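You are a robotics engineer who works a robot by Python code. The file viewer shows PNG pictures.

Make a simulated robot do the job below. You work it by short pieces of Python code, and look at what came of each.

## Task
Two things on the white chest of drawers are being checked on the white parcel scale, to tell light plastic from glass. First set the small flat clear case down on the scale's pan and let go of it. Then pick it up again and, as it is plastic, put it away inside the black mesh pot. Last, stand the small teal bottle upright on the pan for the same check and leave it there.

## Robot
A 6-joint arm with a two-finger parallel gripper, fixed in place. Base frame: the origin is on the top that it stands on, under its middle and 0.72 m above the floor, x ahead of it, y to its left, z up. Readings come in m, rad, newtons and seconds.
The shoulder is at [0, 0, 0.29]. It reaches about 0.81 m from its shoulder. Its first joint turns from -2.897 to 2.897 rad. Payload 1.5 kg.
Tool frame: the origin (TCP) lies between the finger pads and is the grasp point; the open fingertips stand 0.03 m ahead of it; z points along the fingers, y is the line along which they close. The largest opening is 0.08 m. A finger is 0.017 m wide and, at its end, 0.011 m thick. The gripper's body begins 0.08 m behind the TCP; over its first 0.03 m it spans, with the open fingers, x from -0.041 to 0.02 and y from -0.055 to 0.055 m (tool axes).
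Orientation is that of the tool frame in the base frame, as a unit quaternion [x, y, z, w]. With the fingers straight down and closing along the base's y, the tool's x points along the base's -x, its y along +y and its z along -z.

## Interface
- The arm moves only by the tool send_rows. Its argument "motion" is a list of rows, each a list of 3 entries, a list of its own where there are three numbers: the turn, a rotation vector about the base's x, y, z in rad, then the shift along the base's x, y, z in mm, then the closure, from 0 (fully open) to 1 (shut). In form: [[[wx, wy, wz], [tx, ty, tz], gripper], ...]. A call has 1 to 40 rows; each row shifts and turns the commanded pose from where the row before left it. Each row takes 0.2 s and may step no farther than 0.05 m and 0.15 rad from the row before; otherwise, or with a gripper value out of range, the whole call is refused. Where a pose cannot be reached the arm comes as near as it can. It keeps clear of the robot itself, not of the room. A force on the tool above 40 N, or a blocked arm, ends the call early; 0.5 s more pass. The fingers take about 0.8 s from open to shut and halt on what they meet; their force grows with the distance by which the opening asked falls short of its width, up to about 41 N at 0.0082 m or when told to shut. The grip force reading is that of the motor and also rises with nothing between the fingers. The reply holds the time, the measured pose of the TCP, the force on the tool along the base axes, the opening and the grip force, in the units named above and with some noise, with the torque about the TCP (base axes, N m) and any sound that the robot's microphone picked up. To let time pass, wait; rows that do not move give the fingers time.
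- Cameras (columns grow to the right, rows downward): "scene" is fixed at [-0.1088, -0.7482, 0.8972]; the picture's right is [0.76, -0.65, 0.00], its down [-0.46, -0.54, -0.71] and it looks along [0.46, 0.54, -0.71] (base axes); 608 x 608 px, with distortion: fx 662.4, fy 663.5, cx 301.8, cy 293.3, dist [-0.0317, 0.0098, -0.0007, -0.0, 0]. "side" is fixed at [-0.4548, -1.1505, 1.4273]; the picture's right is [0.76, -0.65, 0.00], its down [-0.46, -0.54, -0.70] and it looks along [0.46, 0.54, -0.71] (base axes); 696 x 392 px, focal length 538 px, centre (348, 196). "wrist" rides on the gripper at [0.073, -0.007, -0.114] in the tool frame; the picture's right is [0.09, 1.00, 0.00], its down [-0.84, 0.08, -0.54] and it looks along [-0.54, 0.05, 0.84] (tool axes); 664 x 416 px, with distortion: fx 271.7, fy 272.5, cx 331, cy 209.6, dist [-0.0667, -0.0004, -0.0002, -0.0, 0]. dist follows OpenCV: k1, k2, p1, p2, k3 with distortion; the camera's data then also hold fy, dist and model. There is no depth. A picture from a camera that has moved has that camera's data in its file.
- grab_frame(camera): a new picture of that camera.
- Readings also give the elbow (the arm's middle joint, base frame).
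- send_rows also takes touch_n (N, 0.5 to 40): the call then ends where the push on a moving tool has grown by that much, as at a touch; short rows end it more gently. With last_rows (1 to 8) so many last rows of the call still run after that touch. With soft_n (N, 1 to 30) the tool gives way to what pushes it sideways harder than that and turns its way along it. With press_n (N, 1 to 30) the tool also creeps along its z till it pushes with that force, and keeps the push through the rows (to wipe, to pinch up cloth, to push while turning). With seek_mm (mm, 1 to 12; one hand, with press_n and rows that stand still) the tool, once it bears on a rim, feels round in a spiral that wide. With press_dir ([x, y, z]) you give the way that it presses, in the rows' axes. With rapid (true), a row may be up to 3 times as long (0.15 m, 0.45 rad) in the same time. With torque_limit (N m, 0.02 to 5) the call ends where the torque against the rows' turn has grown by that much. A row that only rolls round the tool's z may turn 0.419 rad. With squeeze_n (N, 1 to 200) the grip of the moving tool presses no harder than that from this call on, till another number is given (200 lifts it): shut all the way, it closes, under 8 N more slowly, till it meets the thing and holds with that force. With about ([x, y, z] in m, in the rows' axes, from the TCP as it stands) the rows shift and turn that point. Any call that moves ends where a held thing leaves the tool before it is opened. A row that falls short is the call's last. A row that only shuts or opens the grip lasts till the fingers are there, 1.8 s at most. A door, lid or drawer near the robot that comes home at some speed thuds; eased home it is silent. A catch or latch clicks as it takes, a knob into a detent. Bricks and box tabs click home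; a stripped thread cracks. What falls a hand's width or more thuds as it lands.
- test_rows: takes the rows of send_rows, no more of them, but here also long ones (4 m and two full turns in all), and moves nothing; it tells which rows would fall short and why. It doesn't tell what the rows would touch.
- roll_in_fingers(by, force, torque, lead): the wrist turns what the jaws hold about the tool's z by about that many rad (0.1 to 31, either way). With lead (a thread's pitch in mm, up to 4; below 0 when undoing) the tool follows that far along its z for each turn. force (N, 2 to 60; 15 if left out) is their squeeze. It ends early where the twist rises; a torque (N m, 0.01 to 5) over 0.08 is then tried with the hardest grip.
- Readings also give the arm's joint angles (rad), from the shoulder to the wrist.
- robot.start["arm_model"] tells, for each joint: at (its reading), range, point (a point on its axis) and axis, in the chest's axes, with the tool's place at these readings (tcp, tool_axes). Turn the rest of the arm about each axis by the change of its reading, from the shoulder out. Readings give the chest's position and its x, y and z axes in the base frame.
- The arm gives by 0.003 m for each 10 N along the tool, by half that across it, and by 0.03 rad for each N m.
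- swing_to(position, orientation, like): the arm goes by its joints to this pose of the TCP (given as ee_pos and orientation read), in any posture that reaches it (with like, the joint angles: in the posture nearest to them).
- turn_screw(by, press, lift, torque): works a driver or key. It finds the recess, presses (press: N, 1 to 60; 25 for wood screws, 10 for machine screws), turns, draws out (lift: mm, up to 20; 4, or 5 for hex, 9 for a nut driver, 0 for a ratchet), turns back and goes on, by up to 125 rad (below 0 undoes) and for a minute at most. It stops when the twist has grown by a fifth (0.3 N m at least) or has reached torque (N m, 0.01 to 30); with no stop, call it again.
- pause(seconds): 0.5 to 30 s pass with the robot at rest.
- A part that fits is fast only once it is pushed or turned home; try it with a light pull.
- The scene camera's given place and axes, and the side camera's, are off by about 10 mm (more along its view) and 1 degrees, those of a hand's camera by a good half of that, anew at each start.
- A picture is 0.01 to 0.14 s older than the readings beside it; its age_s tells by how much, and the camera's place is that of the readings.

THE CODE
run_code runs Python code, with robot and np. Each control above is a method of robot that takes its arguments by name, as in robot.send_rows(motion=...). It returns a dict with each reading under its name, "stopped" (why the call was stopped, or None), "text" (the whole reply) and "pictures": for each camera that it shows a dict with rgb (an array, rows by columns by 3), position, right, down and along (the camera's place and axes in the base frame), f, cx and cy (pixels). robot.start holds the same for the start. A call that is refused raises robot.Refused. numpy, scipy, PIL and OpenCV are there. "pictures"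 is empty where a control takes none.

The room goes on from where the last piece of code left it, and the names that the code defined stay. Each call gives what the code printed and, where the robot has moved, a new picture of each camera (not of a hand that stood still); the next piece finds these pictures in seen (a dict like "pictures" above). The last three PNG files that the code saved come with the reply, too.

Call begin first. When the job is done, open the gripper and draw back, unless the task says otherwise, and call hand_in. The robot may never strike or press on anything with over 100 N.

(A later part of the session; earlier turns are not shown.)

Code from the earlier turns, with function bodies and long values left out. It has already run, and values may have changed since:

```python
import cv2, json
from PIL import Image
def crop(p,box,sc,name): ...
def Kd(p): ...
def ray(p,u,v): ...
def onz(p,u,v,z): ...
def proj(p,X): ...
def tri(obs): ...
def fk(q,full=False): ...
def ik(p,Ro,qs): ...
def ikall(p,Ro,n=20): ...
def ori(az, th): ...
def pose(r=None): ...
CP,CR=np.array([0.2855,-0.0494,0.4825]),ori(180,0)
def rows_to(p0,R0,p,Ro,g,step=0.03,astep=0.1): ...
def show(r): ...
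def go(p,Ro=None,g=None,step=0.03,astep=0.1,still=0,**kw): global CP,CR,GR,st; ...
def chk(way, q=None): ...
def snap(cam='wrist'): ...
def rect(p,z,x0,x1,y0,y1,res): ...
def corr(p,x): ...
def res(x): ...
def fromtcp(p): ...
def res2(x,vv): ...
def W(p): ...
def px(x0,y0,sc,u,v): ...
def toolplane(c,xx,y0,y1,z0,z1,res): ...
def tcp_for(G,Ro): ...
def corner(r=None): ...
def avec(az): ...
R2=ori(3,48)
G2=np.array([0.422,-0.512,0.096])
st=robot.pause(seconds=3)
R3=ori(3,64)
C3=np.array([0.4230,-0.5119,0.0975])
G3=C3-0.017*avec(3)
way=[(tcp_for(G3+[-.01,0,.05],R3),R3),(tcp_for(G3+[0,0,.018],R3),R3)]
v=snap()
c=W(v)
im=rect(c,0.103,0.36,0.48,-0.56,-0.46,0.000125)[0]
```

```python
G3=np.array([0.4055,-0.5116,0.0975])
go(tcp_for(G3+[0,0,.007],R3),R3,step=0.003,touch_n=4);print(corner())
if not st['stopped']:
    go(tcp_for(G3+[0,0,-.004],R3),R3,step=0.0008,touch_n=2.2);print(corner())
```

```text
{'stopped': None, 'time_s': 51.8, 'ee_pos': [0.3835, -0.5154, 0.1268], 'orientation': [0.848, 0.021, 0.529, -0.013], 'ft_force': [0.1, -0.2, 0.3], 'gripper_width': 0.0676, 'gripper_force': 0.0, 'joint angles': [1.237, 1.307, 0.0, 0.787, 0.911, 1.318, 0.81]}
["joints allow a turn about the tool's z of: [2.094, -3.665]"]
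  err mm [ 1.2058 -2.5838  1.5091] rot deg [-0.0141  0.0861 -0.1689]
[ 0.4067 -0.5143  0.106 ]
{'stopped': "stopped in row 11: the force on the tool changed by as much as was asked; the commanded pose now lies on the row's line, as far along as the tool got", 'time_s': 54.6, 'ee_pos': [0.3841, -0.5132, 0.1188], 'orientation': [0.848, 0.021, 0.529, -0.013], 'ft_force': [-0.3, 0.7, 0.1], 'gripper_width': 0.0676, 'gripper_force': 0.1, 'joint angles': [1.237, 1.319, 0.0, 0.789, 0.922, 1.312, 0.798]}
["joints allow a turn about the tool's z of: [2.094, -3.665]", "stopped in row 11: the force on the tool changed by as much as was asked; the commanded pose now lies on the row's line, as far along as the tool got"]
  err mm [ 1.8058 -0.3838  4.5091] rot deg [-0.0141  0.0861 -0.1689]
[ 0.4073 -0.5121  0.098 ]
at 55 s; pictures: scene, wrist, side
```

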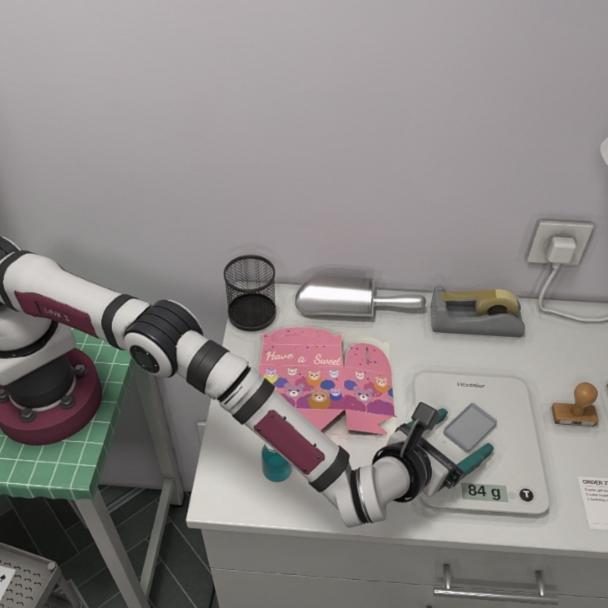

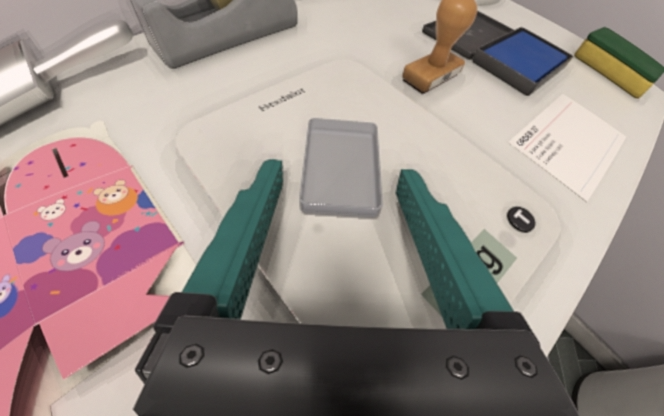

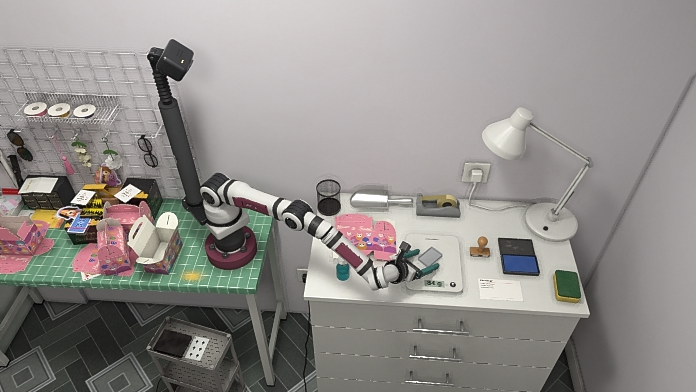

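```python
go(CP+[-0.002,0,.001],still=1);print(corner())
go(CP,g=1.0,still=3,squeeze_n=15);print(corner());Gg=corner();Pg,Rgr=pose()
v0=snap()
go(CP+[0,0,.04],step=0.008,still=2);v=snap()
Image.fromarray(np.hstack([v0['rgb'][100:280,240:440],v['rgb'][100:280,240:440]])).resize((1400,630),Image.BICUBIC).save('a.png')
```

```text
{'stopped': None, 'time_s': 55.4, 'ee_pos': [0.3809, -0.5144, 0.12], 'orientation': [0.849, 0.021, 0.528, -0.012], 'ft_force': [0.7, 0.2, 0.1], 'gripper_width': 0.0676, 'gripper_force': 0.1, 'joint angles': [1.241, 1.318, 0.0, 0.789, 0.916, 1.318, 0.796]}
["joints allow a turn about the tool's z of: [2.094, -3.665]"]
  err mm [-1.2 -1.2  0.2] rot deg [-0.1011  0.1554 -0.0615]
[ 0.404  -0.5133  0.0991]
{'stopped': None, 'time_s': 58.0, 'ee_pos': [0.3809, -0.5144, 0.1198], 'orientation': [0.849, 0.021, 0.528, -0.012], 'ft_force': [0.5, -0.4, 0.3], 'gripper_width': 0.0453, 'gripper_force': 12.3, 'joint angles': [1.241, 1.318, 0.0, 0.789, 0.916, 1.318, 0.796]}
['mean force: [0.16, -0.03, 0.07]', "joints allow a turn about the tool's z of: [2.094, -3.665]"]
  err mm [-1.2 -1.2  0. ] rot deg [-0.1011  0.1554 -0.0615]
[ 0.404  -0.5133  0.0989]
{'stopped': None, 'time_s': 59.5, 'ee_pos': [0.3807, -0.5138, 0.1581], 'orientation': [0.849, 0.021, 0.528, -0.012], 'ft_force': [1.0, -0.1, 0.2], 'gripper_width': 0.0453, 'gripper_force': 12.0, 'joint angles': [1.241, 1.223, 0.0, 0.838, 0.89, 1.333, 0.84]}
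['mean force: [0.12, -0.28, 0.14]', "joints allow a turn about the tool's z of: [2.094, -3.84]"]
  err mm [-1.4 -0.6 -1.7] rot deg [-0.1011  0.1554 -0.0615]
at 60 s; pictures: scene, wrist, side, a.png
```

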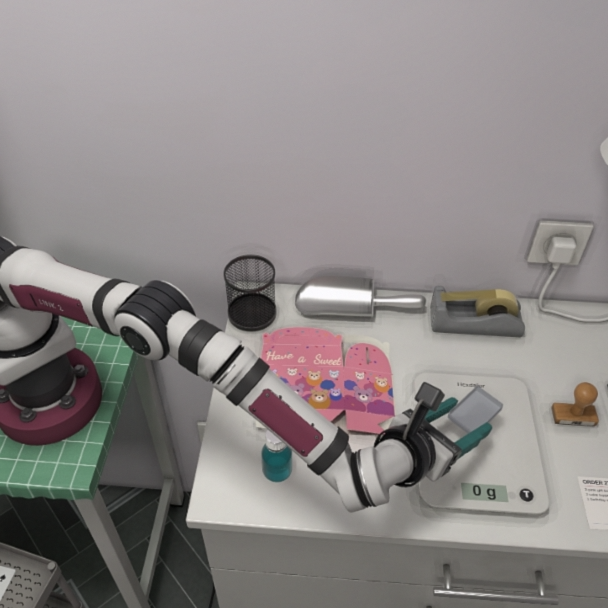

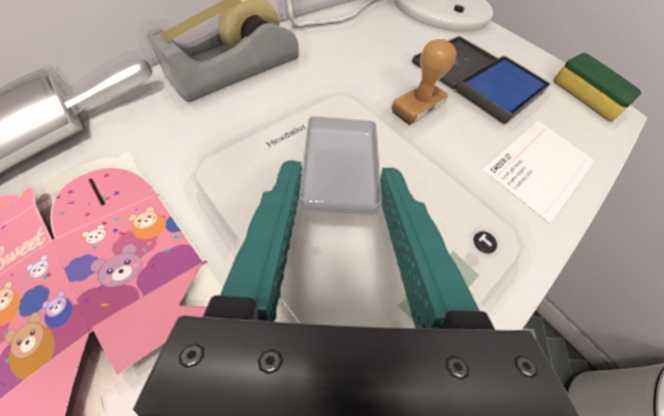

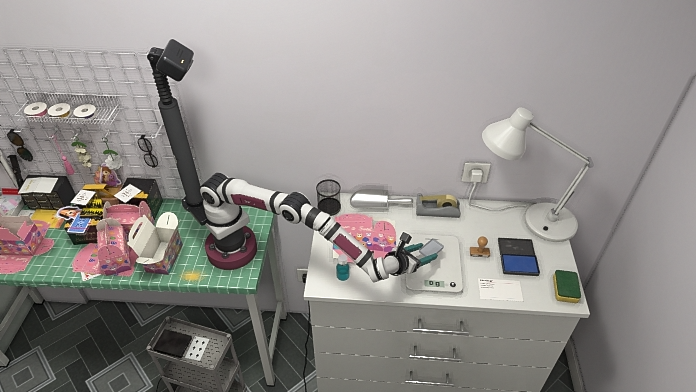

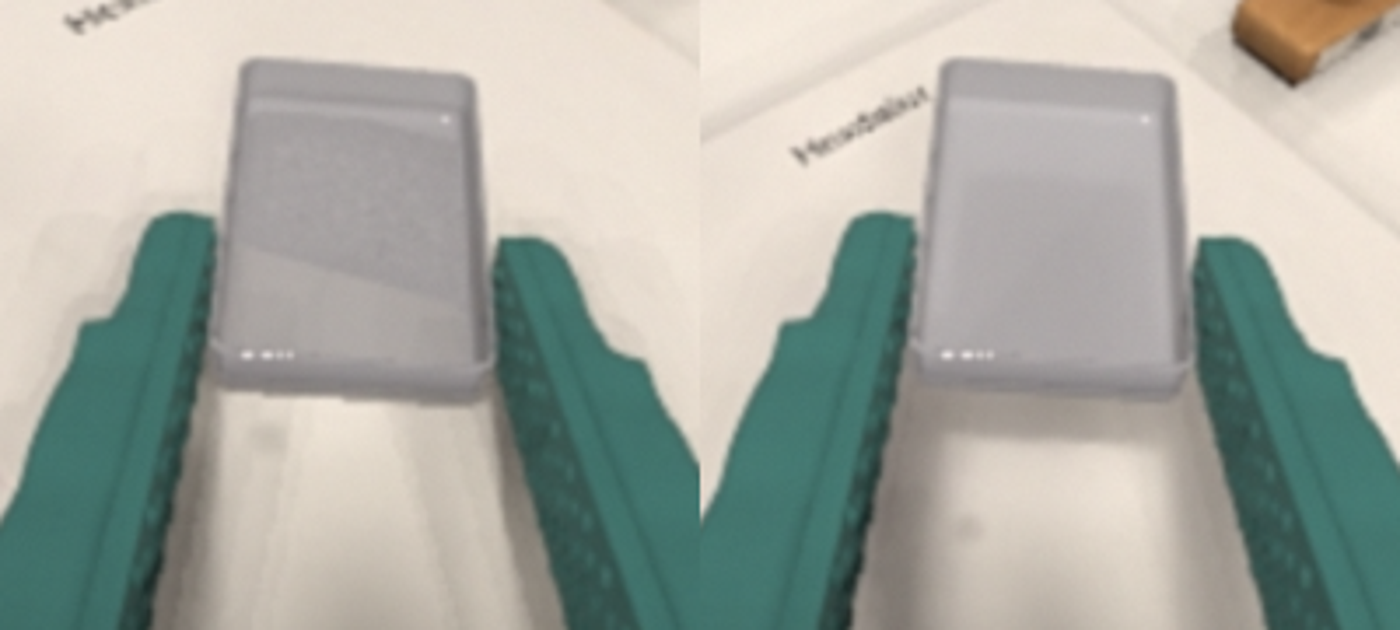

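```python
a=avec(3);n=np.cross([0,0,1],a);cc=np.array([0.4238,0,0.0975]);cc[1]=Gg[1]+(cc[0]-Gg[0])*np.tan(np.radians(3))
CT=np.array([Rgr.T@(cc+i*.034*a+j*.023*n+[0,0,k*.0115]-Pg) for i in(-1,1) for j in(-1,1) for k in(0,1)]);print(CT)
POT=np.array([0.333,-0.1202,0.175])
R4=ori(225,-4)
def tcp_tip(T,Ro): return np.array(T)-0.03*Ro[:,2]
way=[([.36,-.47,.24],ori(3,50)),([.28,-.37,.29],ori(25,20)),([.27,-.31,.29],ori(100,0)),([.28,-.25,.29],ori(170,0)),([.30,-.17,.29],R4),(tcp_tip(POT+[0,0,.075],R4),R4)]
chk(way+[(tcp_tip(POT+[0,0,-.03],R4),R4)])
X=CT@R4.T+tcp_tip(POT,R4)-POT;print(X,np.hypot(X[:,0],X[:,1]))
```

```text
[[-0.016   0.0231  0.018 ]
 [-0.0057  0.0231  0.0129]
 [-0.016  -0.0229  0.0178]
 [-0.0057 -0.0229  0.0127]
 [ 0.014   0.0228  0.079 ]
 [ 0.0243  0.0228  0.0739]
 [ 0.014  -0.0232  0.0788]
 [ 0.0243 -0.0232  0.0737]]
[ 0.36 -0.47  0.24] q [1.2  0.85 0.   1.12 0.62 1.27 1.09] maxstep 0.11 err 0.0000 min|q6| 1.27 wall 0.314
[ 0.28 -0.37  0.29] q [ 1.09  0.52  0.    1.28 -0.12  1.6   1.06] maxstep 0.11 err 0.0000 min|q6| 1.31 wall 0.268
[ 0.27 -0.31  0.29] q [ 0.85  0.36  0.    1.48 -0.46  1.55  0.09] maxstep 0.08 err 0.0000 min|q6| 1.55 wall 0.225
[ 0.28 -0.25  0.29] q [ 0.73  0.24  0.    1.65 -0.43  1.49 -0.98] maxstep 0.08 err 0.0000 min|q6| 1.49 wall 0.194
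[ 0.3  -0.17  0.29] q [ 0.56  0.13  0.    1.8  -0.33  1.42 -1.78] maxstep 0.08 err 0.0000 min|q6| 1.42 wall 0.135
[ 0.3315 -0.1217  0.2799] q [ 0.39  0.16  0.    1.8  -0.32  1.37 -1.59] maxstep 0.09 err 0.0000 min|q6| 1.37 wall 0.078
[ 0.3315 -0.1217  0.1749] q [ 0.39  0.31  0.    2.   -0.16  0.94 -1.49] maxstep 0.11 err 0.0000 min|q6| 0.94 wall 0.078
every row is in reach
[[-0.0056  0.027   0.0131]
 [-0.0131  0.0195  0.0175]
 [ 0.0269 -0.0055  0.0133]
 [ 0.0194 -0.013   0.0177]
 [-0.0236  0.0086 -0.0498]
 [-0.0311  0.0011 -0.0455]
 [ 0.0089 -0.0239 -0.0496]
 [ 0.0014 -0.0314 -0.0453]] [0.0276 0.0235 0.0275 0.0234 0.0251 0.0312 0.0255 0.0314]
at 60 s; pictures: scene, wrist, side
```

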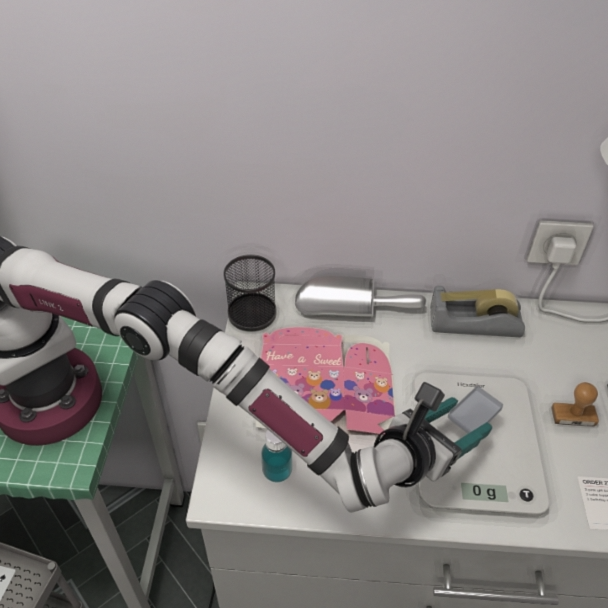

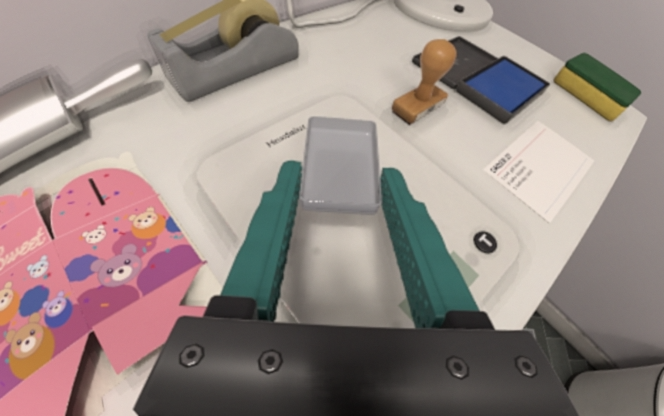

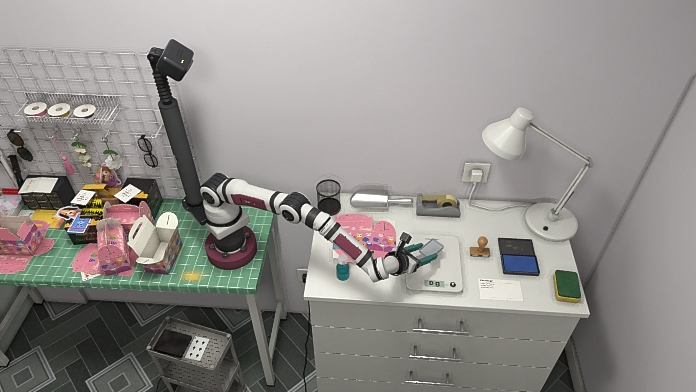

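```python
for p,Ro in way[:5]:
    go(p,Ro,step=0.02,astep=0.08)
    if st['stopped']: break
else:
    go(*way[5],step=0.01,still=2,touch_n=5)
v=snap();c=W(v)
def overlay(c,box,sc,name,pts=[],circ=[]):
    im=np.array(Image.fromarray(c['rgb']).crop(box).resize(((box[2]-box[0])*sc,(box[3]-box[1])*sc),Image.BICUBIC))
    im=(255*(im/255.)**0.75).astype('u1')
    def d(P,col,r):
        for u,v in proj(c,P): cv2.circle(im,(int((u+.5-box[0])*sc),int((v+.5-box[1])*sc)),r,col,-1)
    for C,r in circ:
        t=np.linspace(0,2*np.pi,60);d(np.array(C)+r*np.stack([np.cos(t),np.sin(t),0*t],1),(255,255,0),2)
    if len(pts): d(np.array(pts),(255,0,0),3)
    Image.fromarray(im).save(name)
overlay(c,(250,60,430,240),6,'a.png',CT@c['Rt'].T+c['tcp'],[(POT,.040),(POT,.0375)])
```

```text
{'stopped': None, 'time_s': 61.1, 'ee_pos': [0.3572, -0.4695, 0.2393], 'orientation': [0.907, 0.026, 0.421, -0.011], 'ft_force': [-0.4, -0.6, 0.1], 'gripper_width': 0.0453, 'gripper_force': 11.6, 'joint angles': [1.201, 0.845, 0.0, 1.126, 0.611, 1.276, 1.084]}
["joints allow a turn about the tool's z of: [1.92, -4.014]"]
  err mm [-2.8  0.5 -0.7] rot deg [-0.1219  0.1984  0.2323]
{'stopped': None, 'time_s': 63.3, 'ee_pos': [0.2779, -0.371, 0.2906], 'orientation': [0.961, 0.217, 0.167, -0.038], 'ft_force': [0.1, -0.4, -0.1], 'gripper_width': 0.0453, 'gripper_force': 11.7, 'joint angles': [1.091, 0.524, 0.0, 1.269, -0.129, 1.614, 1.047]}
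["joints allow a turn about the tool's z of: [1.92, -4.014]"]
  err mm [-2.1 -1.   0.6] rot deg [-0.0888  0.2635  0.4543]
{'stopped': None, 'time_s': 67.2, 'ee_pos': [0.2684, -0.3119, 0.2901], 'orientation': [0.643, 0.766, -0.001, -0.002], 'ft_force': [0.1, -0.6, 0.1], 'gripper_width': 0.0453, 'gripper_force': 12.2, 'joint angles': [0.857, 0.361, 0.0, 1.475, -0.463, 1.557, 0.082]}
["joints allow a turn about the tool's z of: [2.793, -2.967]"]
  err mm [-1.6 -1.9  0.1] rot deg [ 0.0595  0.2492 -0.0219]
{'stopped': None, 'time_s': 70.9, 'ee_pos': [0.2785, -0.2507, 0.2892], 'orientation': [0.085, 0.996, 0.001, 0.001], 'ft_force': [-0.3, -0.1, -0.2], 'gripper_width': 0.0453, 'gripper_force': 12.0, 'joint angles': [0.735, 0.236, 0.0, 1.656, -0.426, 1.482, -0.995]}
["joints allow a turn about the tool's z of: [4.014, -1.92]"]
  err mm [-1.5 -0.7 -0.8] rot deg [ 0.1042 -0.1242  0.2442]
{'stopped': None, 'time_s': 74.0, 'ee_pos': [0.2973, -0.1694, 0.2899], 'orientation': [-0.386, 0.922, 0.014, 0.035], 'ft_force': [-0.9, -0.3, -0.5], 'gripper_width': 0.0453, 'gripper_force': 12.4, 'joint angles': [0.565, 0.119, 0.0, 1.81, -0.325, 1.414, -1.791]}
["joints allow a turn about the tool's z of: [4.712, -1.222]"]
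  err mm [-2.7  0.6 -0.1] rot deg [ 0.1779 -0.2737  0.4313]
{'stopped': None, 'time_s': 76.8, 'ee_pos': [0.33, -0.1195, 0.2809], 'orientation': [-0.386, 0.922, 0.013, 0.033], 'ft_force': [-0.1, 0.0, -0.9], 'gripper_width': 0.0453, 'gripper_force': 12.3, 'joint angles': [0.393, 0.143, 0.0, 1.815, -0.314, 1.365, -1.597]}
['mean force: [0.01, 0.3, 0.11]', "joints allow a turn about the tool's z of: [4.538, -1.396]"]
  err mm [-1.5202  2.1798  0.9731] rot deg [-0.0155 -0.106   0.4307]
at 77 s; pictures: scene, wrist, side, a.png
```

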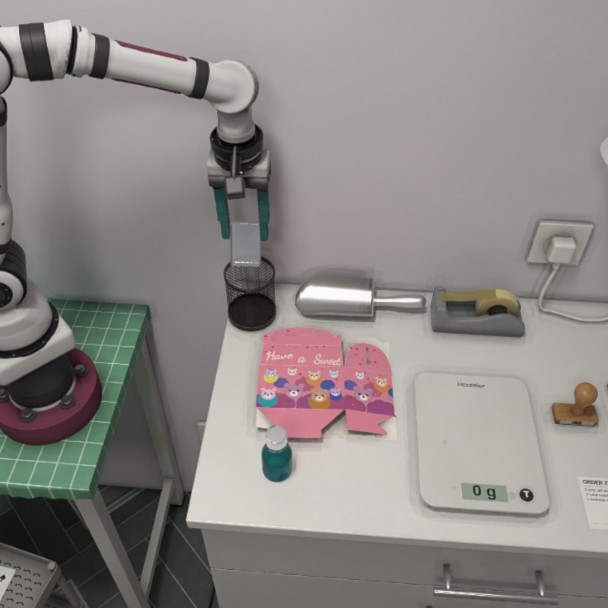

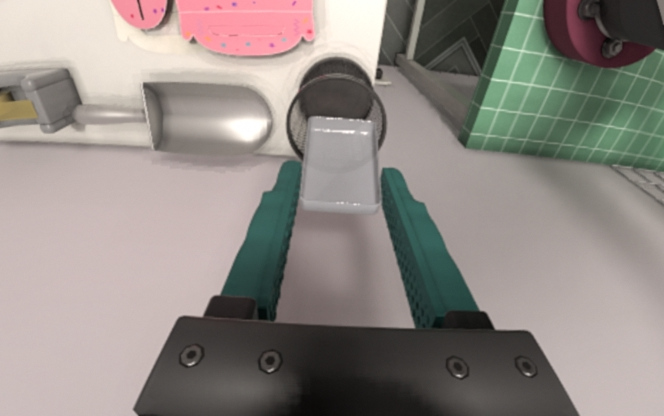

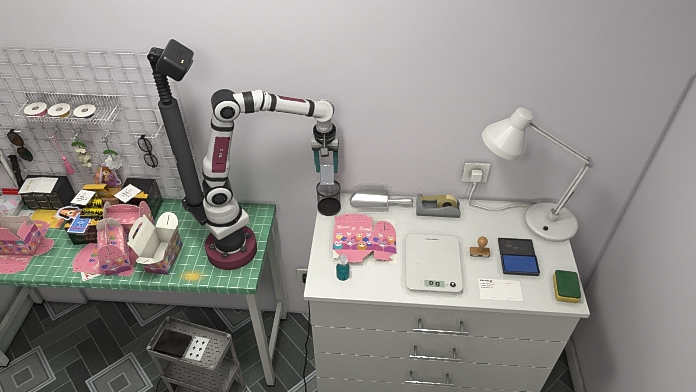

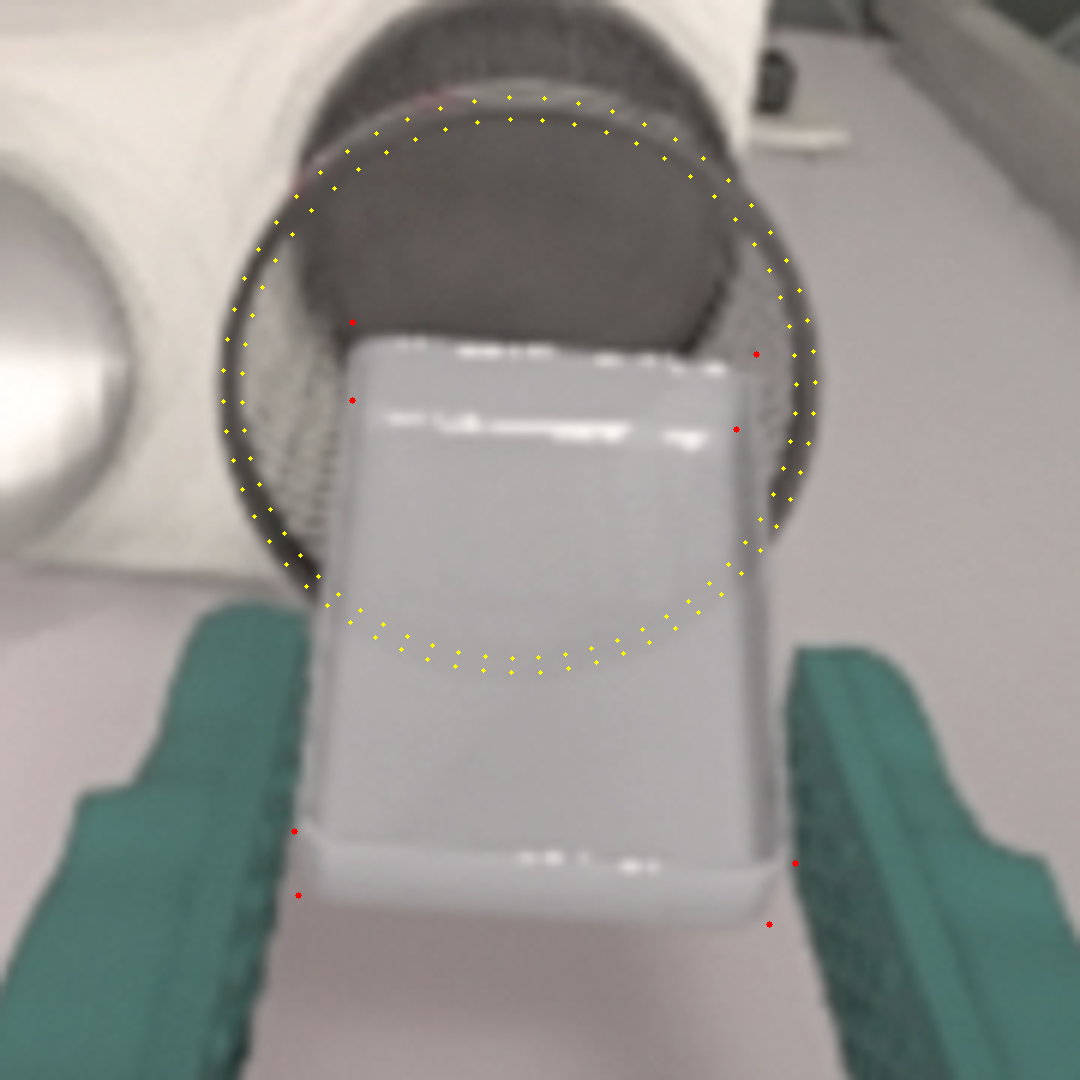

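```python
def tip(r=None):
    p,Ro=pose(r);return p+0.03*Ro[:,2]
U=avec(45);Vv=avec(135)
def rel(): 
    d=tip()-POT;return np.array([d@U,d@Vv,d[2]])*1000
def servo(T,Ro,step=0.005,**kw):
    global CP
    CP=pose()[0] if kw.pop('reset',False) else CP
    return go(CP+(np.array(T)-tip()),Ro,step=step,**kw)
servo(POT+0.002*U+[0,0,.04],R4,touch_n=3,still=1);print(rel())
if not st['stopped']:
    servo(POT+0.001*U+[0,0,.008],R4,step=0.004,touch_n=2.5,still=2);print(rel())
v=snap();c=W(v)
overlay(c,(240,70,440,250),6,'a.png',CT@c['Rt'].T+c['tcp'],[(POT,.040),(POT,.0375)])
crop(snap('scene'),(200,200,310,340),7,'b.png')
```

```text
{'stopped': None, 'time_s': 79.0, 'ee_pos': [0.3326, -0.1214, 0.2442], 'orientation': [-0.385, 0.922, 0.013, 0.034], 'ft_force': [0.6, 1.0, 0.0], 'gripper_width': 0.0453, 'gripper_force': 12.2, 'joint angles': [0.393, 0.197, 0.0, 1.881, -0.257, 1.215, -1.557]}
["joints allow a turn about the tool's z of: [4.538, -1.396]"]
  err mm [-1.8105  1.0485  0.2485] rot deg [ 0.032  -0.2103  0.3235]
[ 1.051  -0.6195 39.2795]
{'stopped': None, 'time_s': 81.2, 'ee_pos': [0.3316, -0.1215, 0.2126], 'orientation': [-0.385, 0.922, 0.013, 0.034], 'ft_force': [-0.2, -1.0, -0.3], 'gripper_width': 0.0453, 'gripper_force': 11.6, 'joint angles': [0.393, 0.239, 0.0, 1.944, -0.209, 1.087, -1.527]}
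['mean force: [-0.08, 0.02, -0.09]', "joints allow a turn about the tool's z of: [4.538, -1.396]"]
  err mm [-2.3364  0.5465 -0.0719] rot deg [ 0.032  -0.2103  0.3235]
[0.2731 0.0169 7.6795]
at 81 s; pictures: scene, wrist, side, a.png, b.png
```

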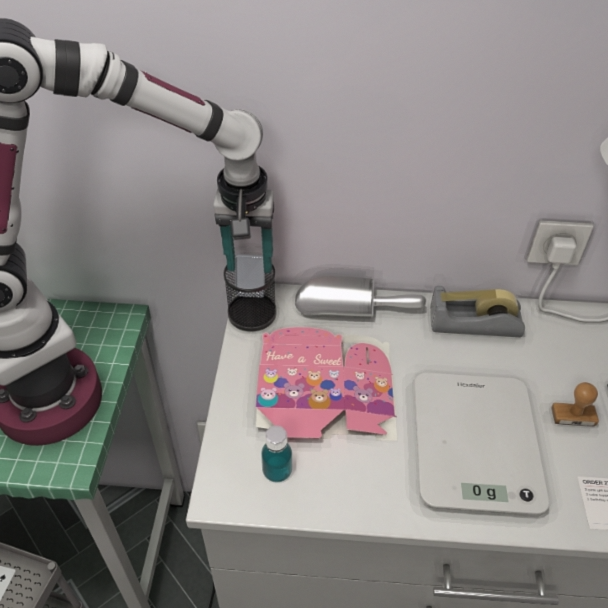

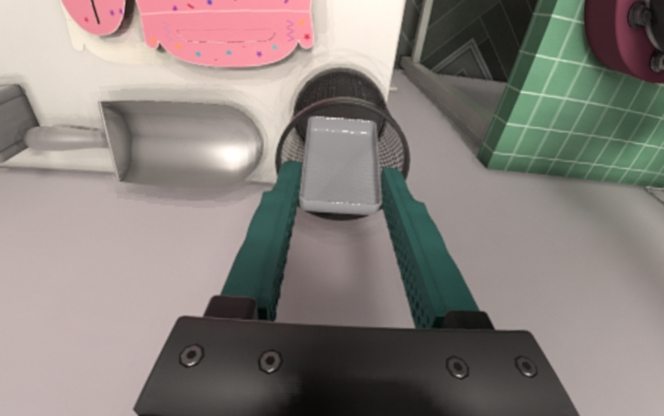

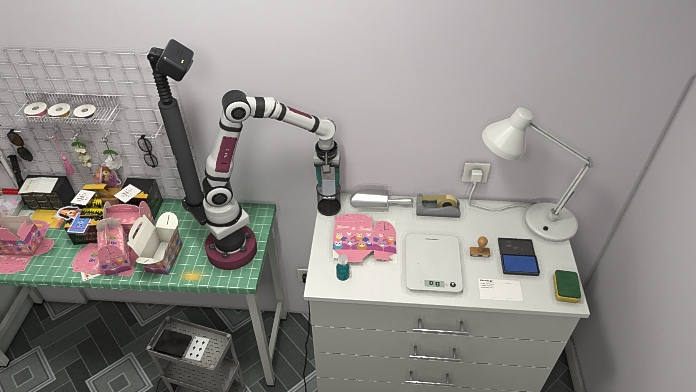

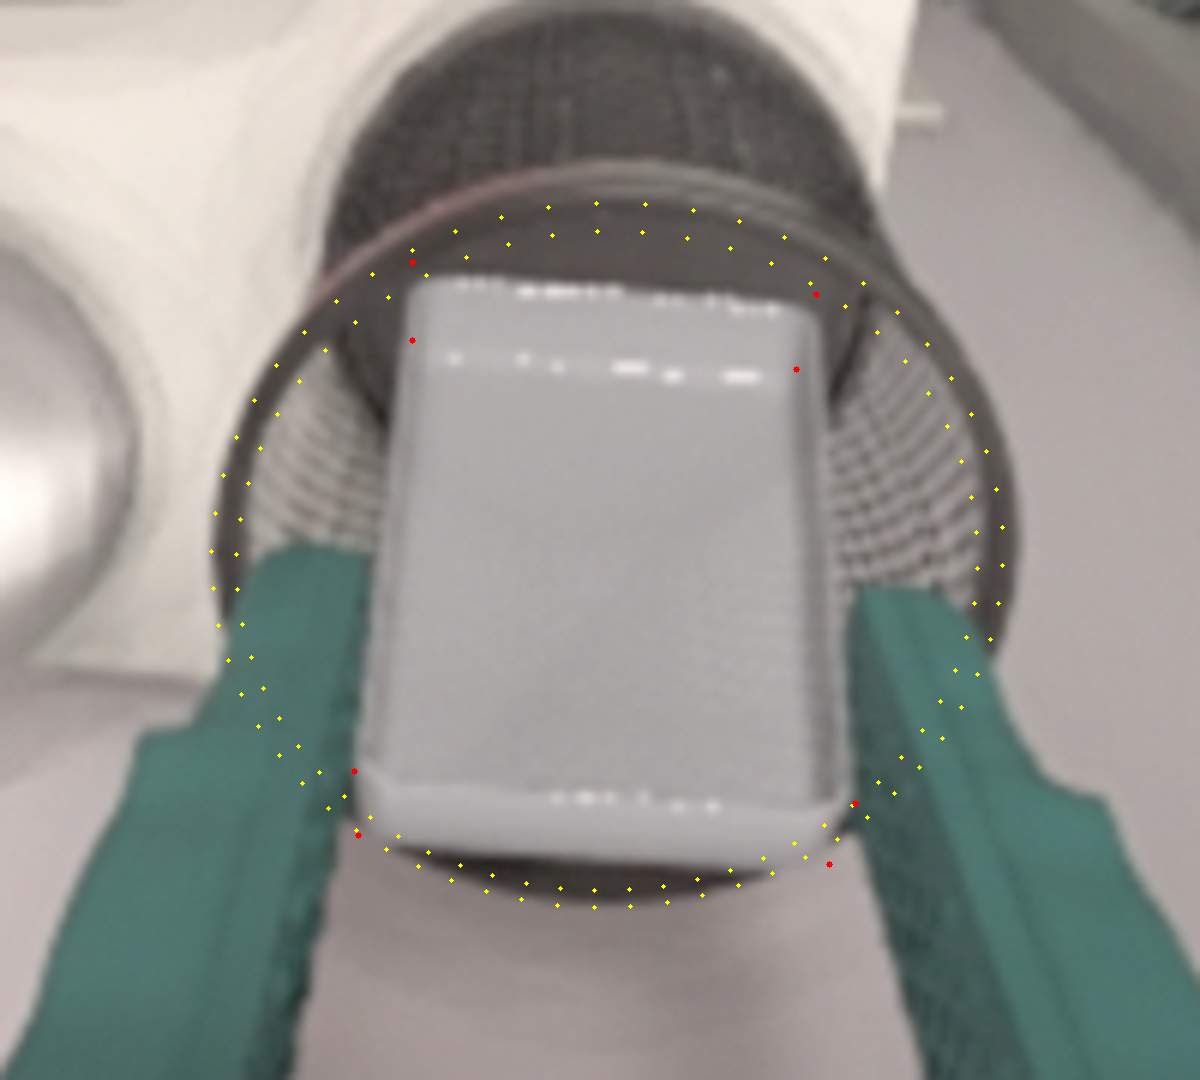

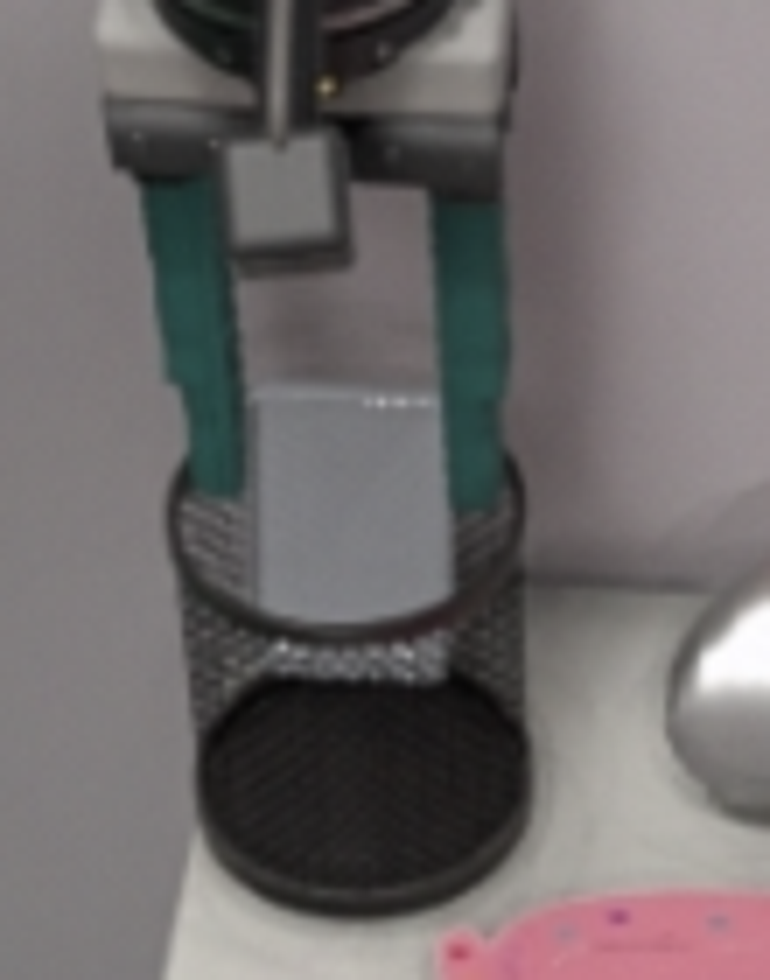

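```python
POT=POT+0.001*Vv-0.0012*U
for dz in (0.002,-0.008,-0.018,-0.027):
    servo(POT+0.001*U+[0,0,dz],R4,step=0.002,touch_n=2.2,still=1);print(rel())
    if st['stopped']: break
v=snap();c=W(v)
overlay(c,(240,90,450,270),6,'a.png',[],[(POT,.040),(POT,.0375)])
crop(snap('scene'),(200,200,310,340),7,'b.png')
```

```text
{'stopped': None, 'time_s': 82.3, 'ee_pos': [0.3323, -0.1222, 0.2069], 'orientation': [-0.385, 0.922, 0.013, 0.034], 'ft_force': [-0.3, -0.5, 0.8], 'gripper_width': 0.0453, 'gripper_force': 12.1, 'joint angles': [0.393, 0.248, 0.0, 1.958, -0.201, 1.061, -1.52]}
["joints allow a turn about the tool's z of: [4.538, -1.396]"]
  err mm [-0.6068 -0.5141 -0.0924] rot deg [ 0.032  -0.2103  0.3235]
[ 1.4731 -1.973   1.9795]
{'stopped': None, 'time_s': 83.8, 'ee_pos': [0.3292, -0.1203, 0.1965], 'orientation': [-0.385, 0.922, 0.013, 0.034], 'ft_force': [0.4, 0.8, -0.2], 'gripper_width': 0.0453, 'gripper_force': 12.1, 'joint angles': [0.391, 0.26, 0.0, 1.984, -0.185, 1.018, -1.508]}
["joints allow a turn about the tool's z of: [4.538, -1.396]"]
  err mm [-1.9771  0.3253 -0.5129] rot deg [ 0.032  -0.2103  0.3235]
[ 0.6246  1.5625 -8.4205]
{'stopped': None, 'time_s': 85.5, 'ee_pos': [0.3297, -0.1213, 0.1863], 'orientation': [-0.385, 0.922, 0.013, 0.034], 'ft_force': [0.1, 0.0, 0.4], 'gripper_width': 0.0453, 'gripper_force': 11.7, 'joint angles': [0.394, 0.283, 0.0, 1.993, -0.171, 0.979, -1.504]}
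["joints allow a turn about the tool's z of: [4.363, -1.396]"]
  err mm [-2.8474  0.1648 -1.1334] rot deg [ 0.032  -0.2103  0.3235]
[  0.2711   0.5019 -18.6205]
{'stopped': None, 'time_s': 86.8, 'ee_pos': [0.3314, -0.1209, 0.1784], 'orientation': [-0.385, 0.922, 0.013, 0.034], 'ft_force': [-0.5, 1.0, -0.2], 'gripper_width': 0.0453, 'gripper_force': 12.4, 'joint angles': [0.393, 0.3, 0.0, 2.004, -0.159, 0.946, -1.496]}
["joints allow a turn about the tool's z of: [4.363, -1.396]"]
  err mm [-2.0177  0.4042 -0.6538] rot deg [ 0.032  -0.2103  0.3235]
[  1.756   -0.4174 -26.5205]
at 87 s; pictures: scene, wrist, side, a.png, b.png
```

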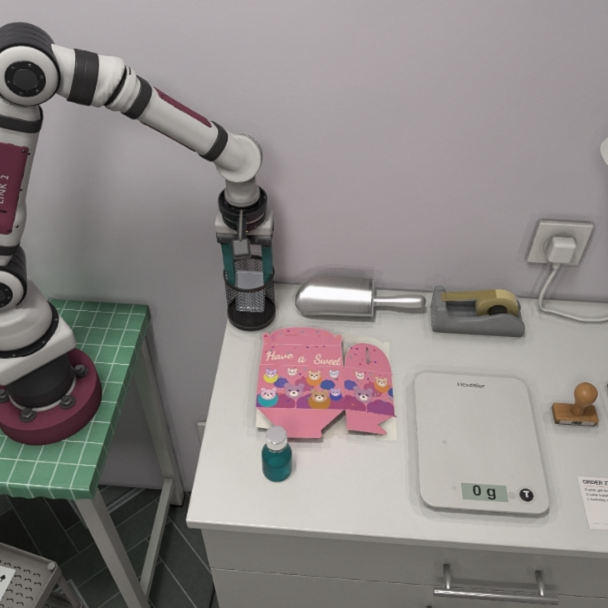

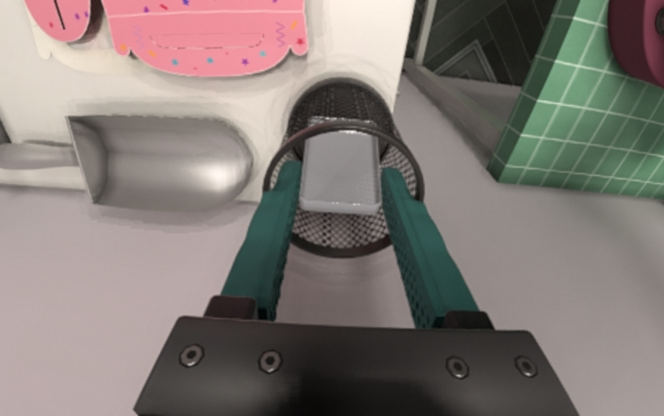

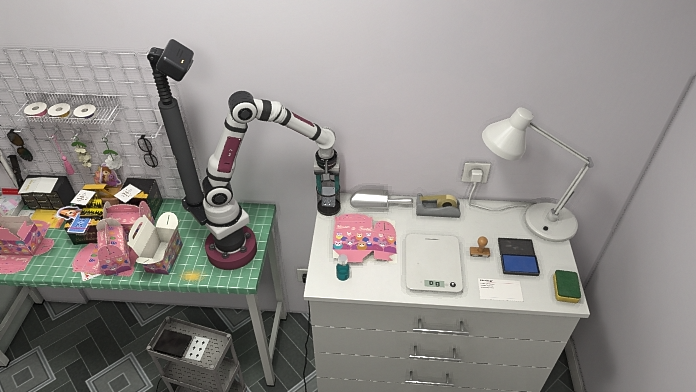

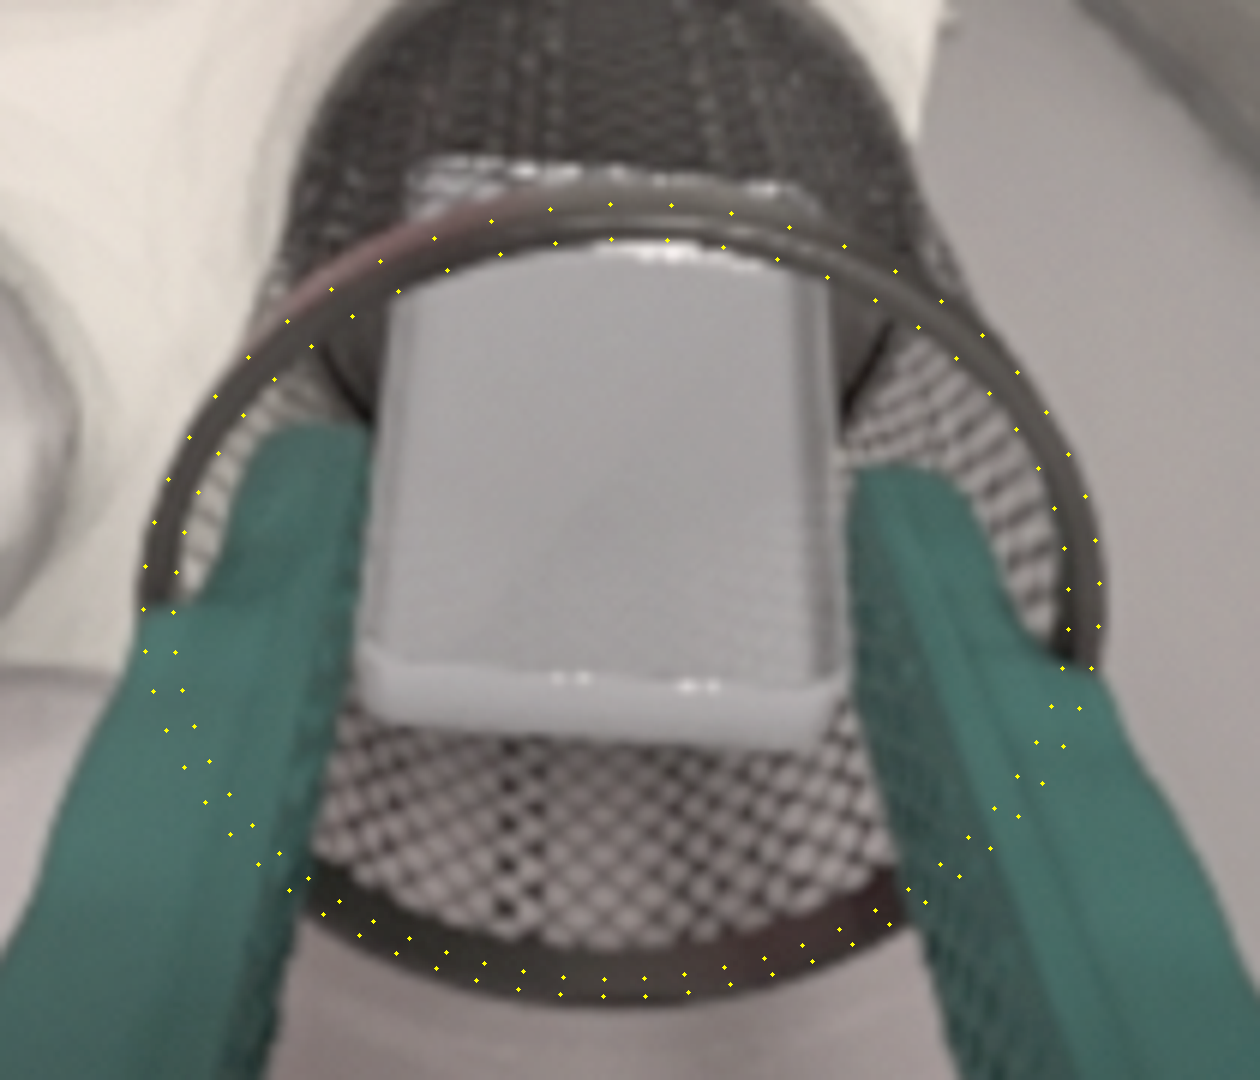

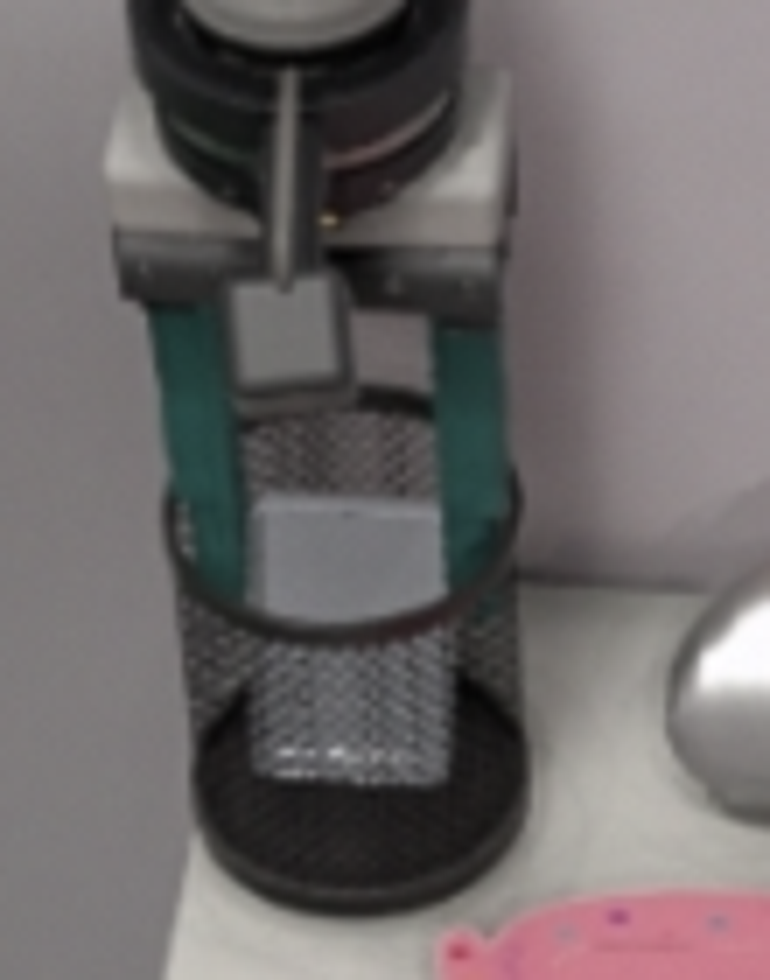

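```python
go(CP,g=0.39,still=5);print(rel())
v=snap();c=W(v)
overlay(c,(240,70,450,270),6,'a.png',[],[(POT,.040),(POT,.0375)])
crop(snap('scene'),(200,200,310,340),7,'b.png')
```

```text
{'stopped': None, 'time_s': 88.2, 'ee_pos': [0.3319, -0.12, 0.1787], 'orientation': [-0.385, 0.922, 0.012, 0.034], 'ft_force': [-0.4, 0.2, -0.5], 'gripper_width': 0.0475, 'gripper_force': 0.1, 'joint angles': [0.389, 0.3, 0.0, 2.004, -0.159, 0.944, -1.492]}
['mean force: [0.08, -0.05, -0.33]', "joints allow a turn about the tool's z of: [4.363, -1.396]"]
  err mm [-1.5177  1.3042 -0.3538] rot deg [-0.0738 -0.2541  0.3198]
[  2.7232  -0.19   -26.222 ]
at 88 s; pictures: scene, wrist, side, a.png, b.png
```

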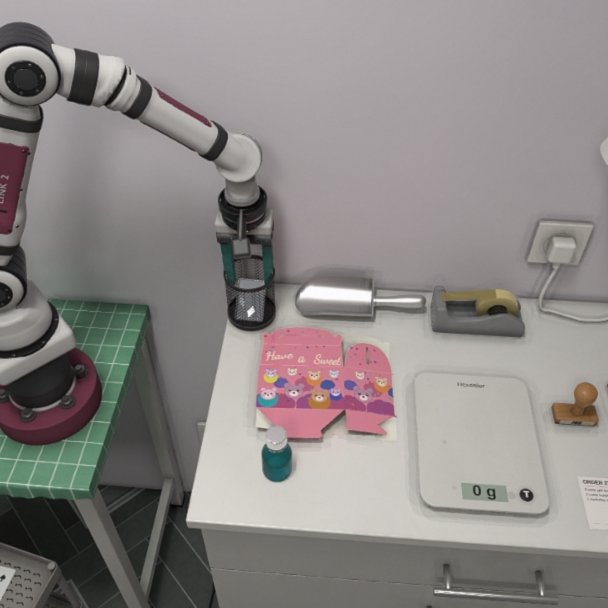

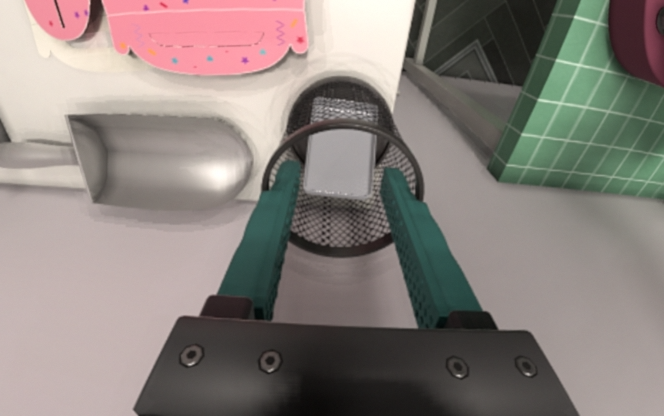

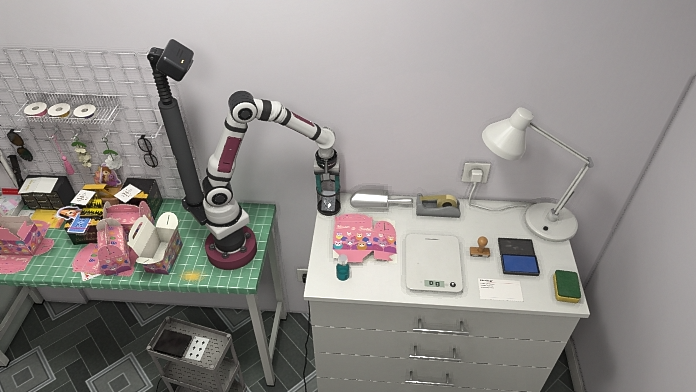

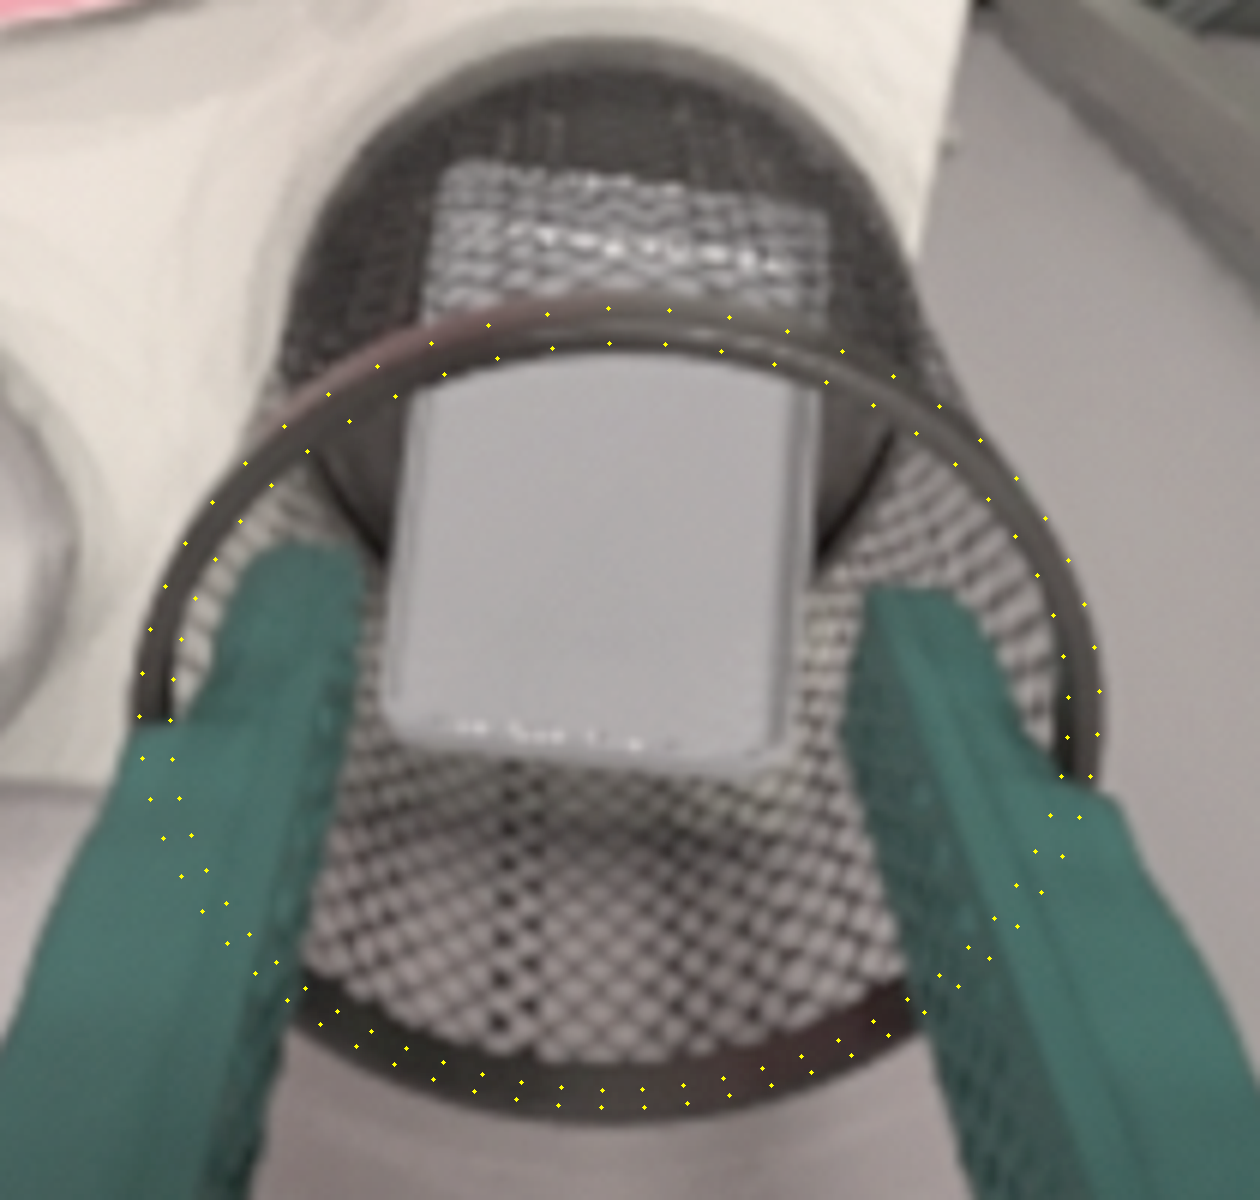

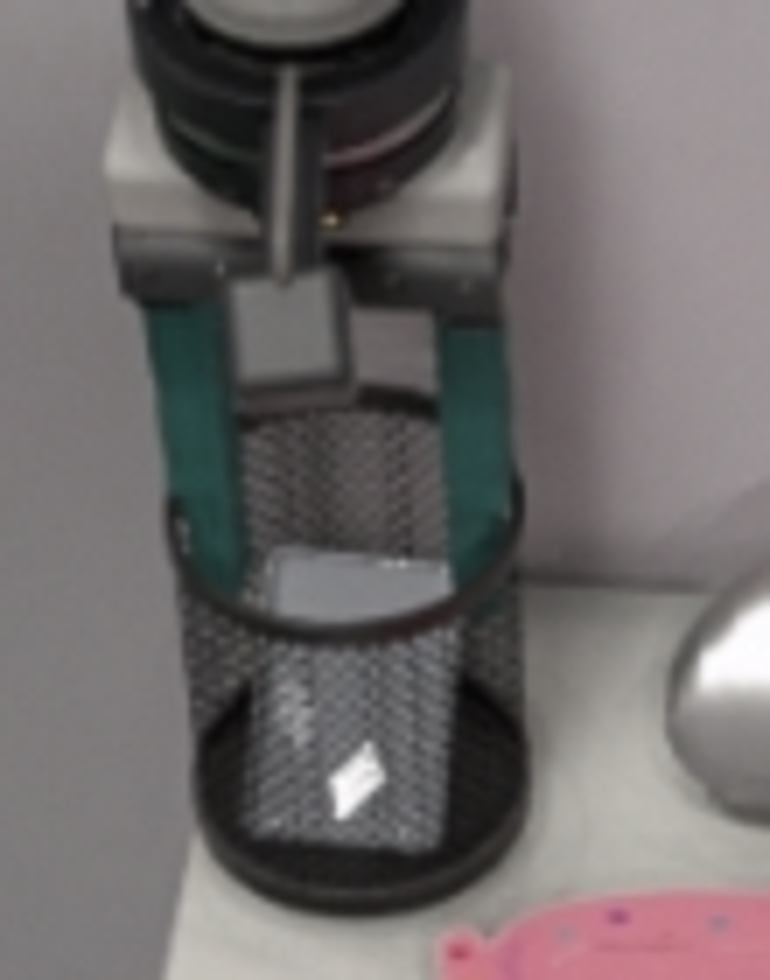

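```python
go(CP,g=0.55,still=3)
go(CP+[0,0,.045],step=0.004,touch_n=3);print(rel())
if not st['stopped']:
    go(CP+[-.02,-.02,.04],step=0.015,still=1)
v=snap();c=W(v)
overlay(c,(240,50,450,250),5,'a.png',[],[(POT,.040),(POT,.0375)])
crop(snap('scene'),(200,200,310,340),7,'b.png')
```

```text
{'stopped': None, 'time_s': 90.2, 'ee_pos': [0.332, -0.12, 0.1787], 'orientation': [-0.385, 0.922, 0.012, 0.034], 'ft_force': [0.0, -0.4, 0.7], 'gripper_width': 0.0385, 'gripper_force': 0.1, 'joint angles': [0.389, 0.3, 0.0, 2.004, -0.159, 0.942, -1.492]}
['mean force: [0.09, 0.21, 0.03]', "joints allow a turn about the tool's z of: [4.363, -1.396]"]
  err mm [-1.4177  1.3042 -0.3538] rot deg [-0.0738 -0.2541  0.3198]
{'stopped': None, 'time_s': 93.3, 'ee_pos': [0.3322, -0.1212, 0.2244], 'orientation': [-0.385, 0.922, 0.011, 0.035], 'ft_force': [-0.1, 0.6, -0.4], 'gripper_width': 0.0375, 'gripper_force': 0.1, 'joint angles': [0.393, 0.22, 0.0, 1.929, -0.227, 1.126, -1.532]}
["joints allow a turn about the tool's z of: [4.538, -1.396]"]
  err mm [-1.2177  0.1042  0.3462] rot deg [-0.1358 -0.4038  0.3146]
[ 2.1194 -1.3289 19.4808]
{'stopped': None, 'time_s': 94.6, 'ee_pos': [0.3133, -0.1421, 0.2632], 'orientation': [-0.385, 0.922, 0.015, 0.034], 'ft_force': [0.4, -0.8, 0.0], 'gripper_width': 0.0358, 'gripper_force': 0.0, 'joint angles': [0.471, 0.141, 0.0, 1.878, -0.281, 1.297, -1.66]}
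["joints allow a turn about the tool's z of: [4.538, -1.222]"]
  err mm [-0.1177 -0.7958 -0.8538] rot deg [ 0.2436 -0.1226  0.3309]
at 95 s; pictures: scene, wrist, side, a.png, b.png
```

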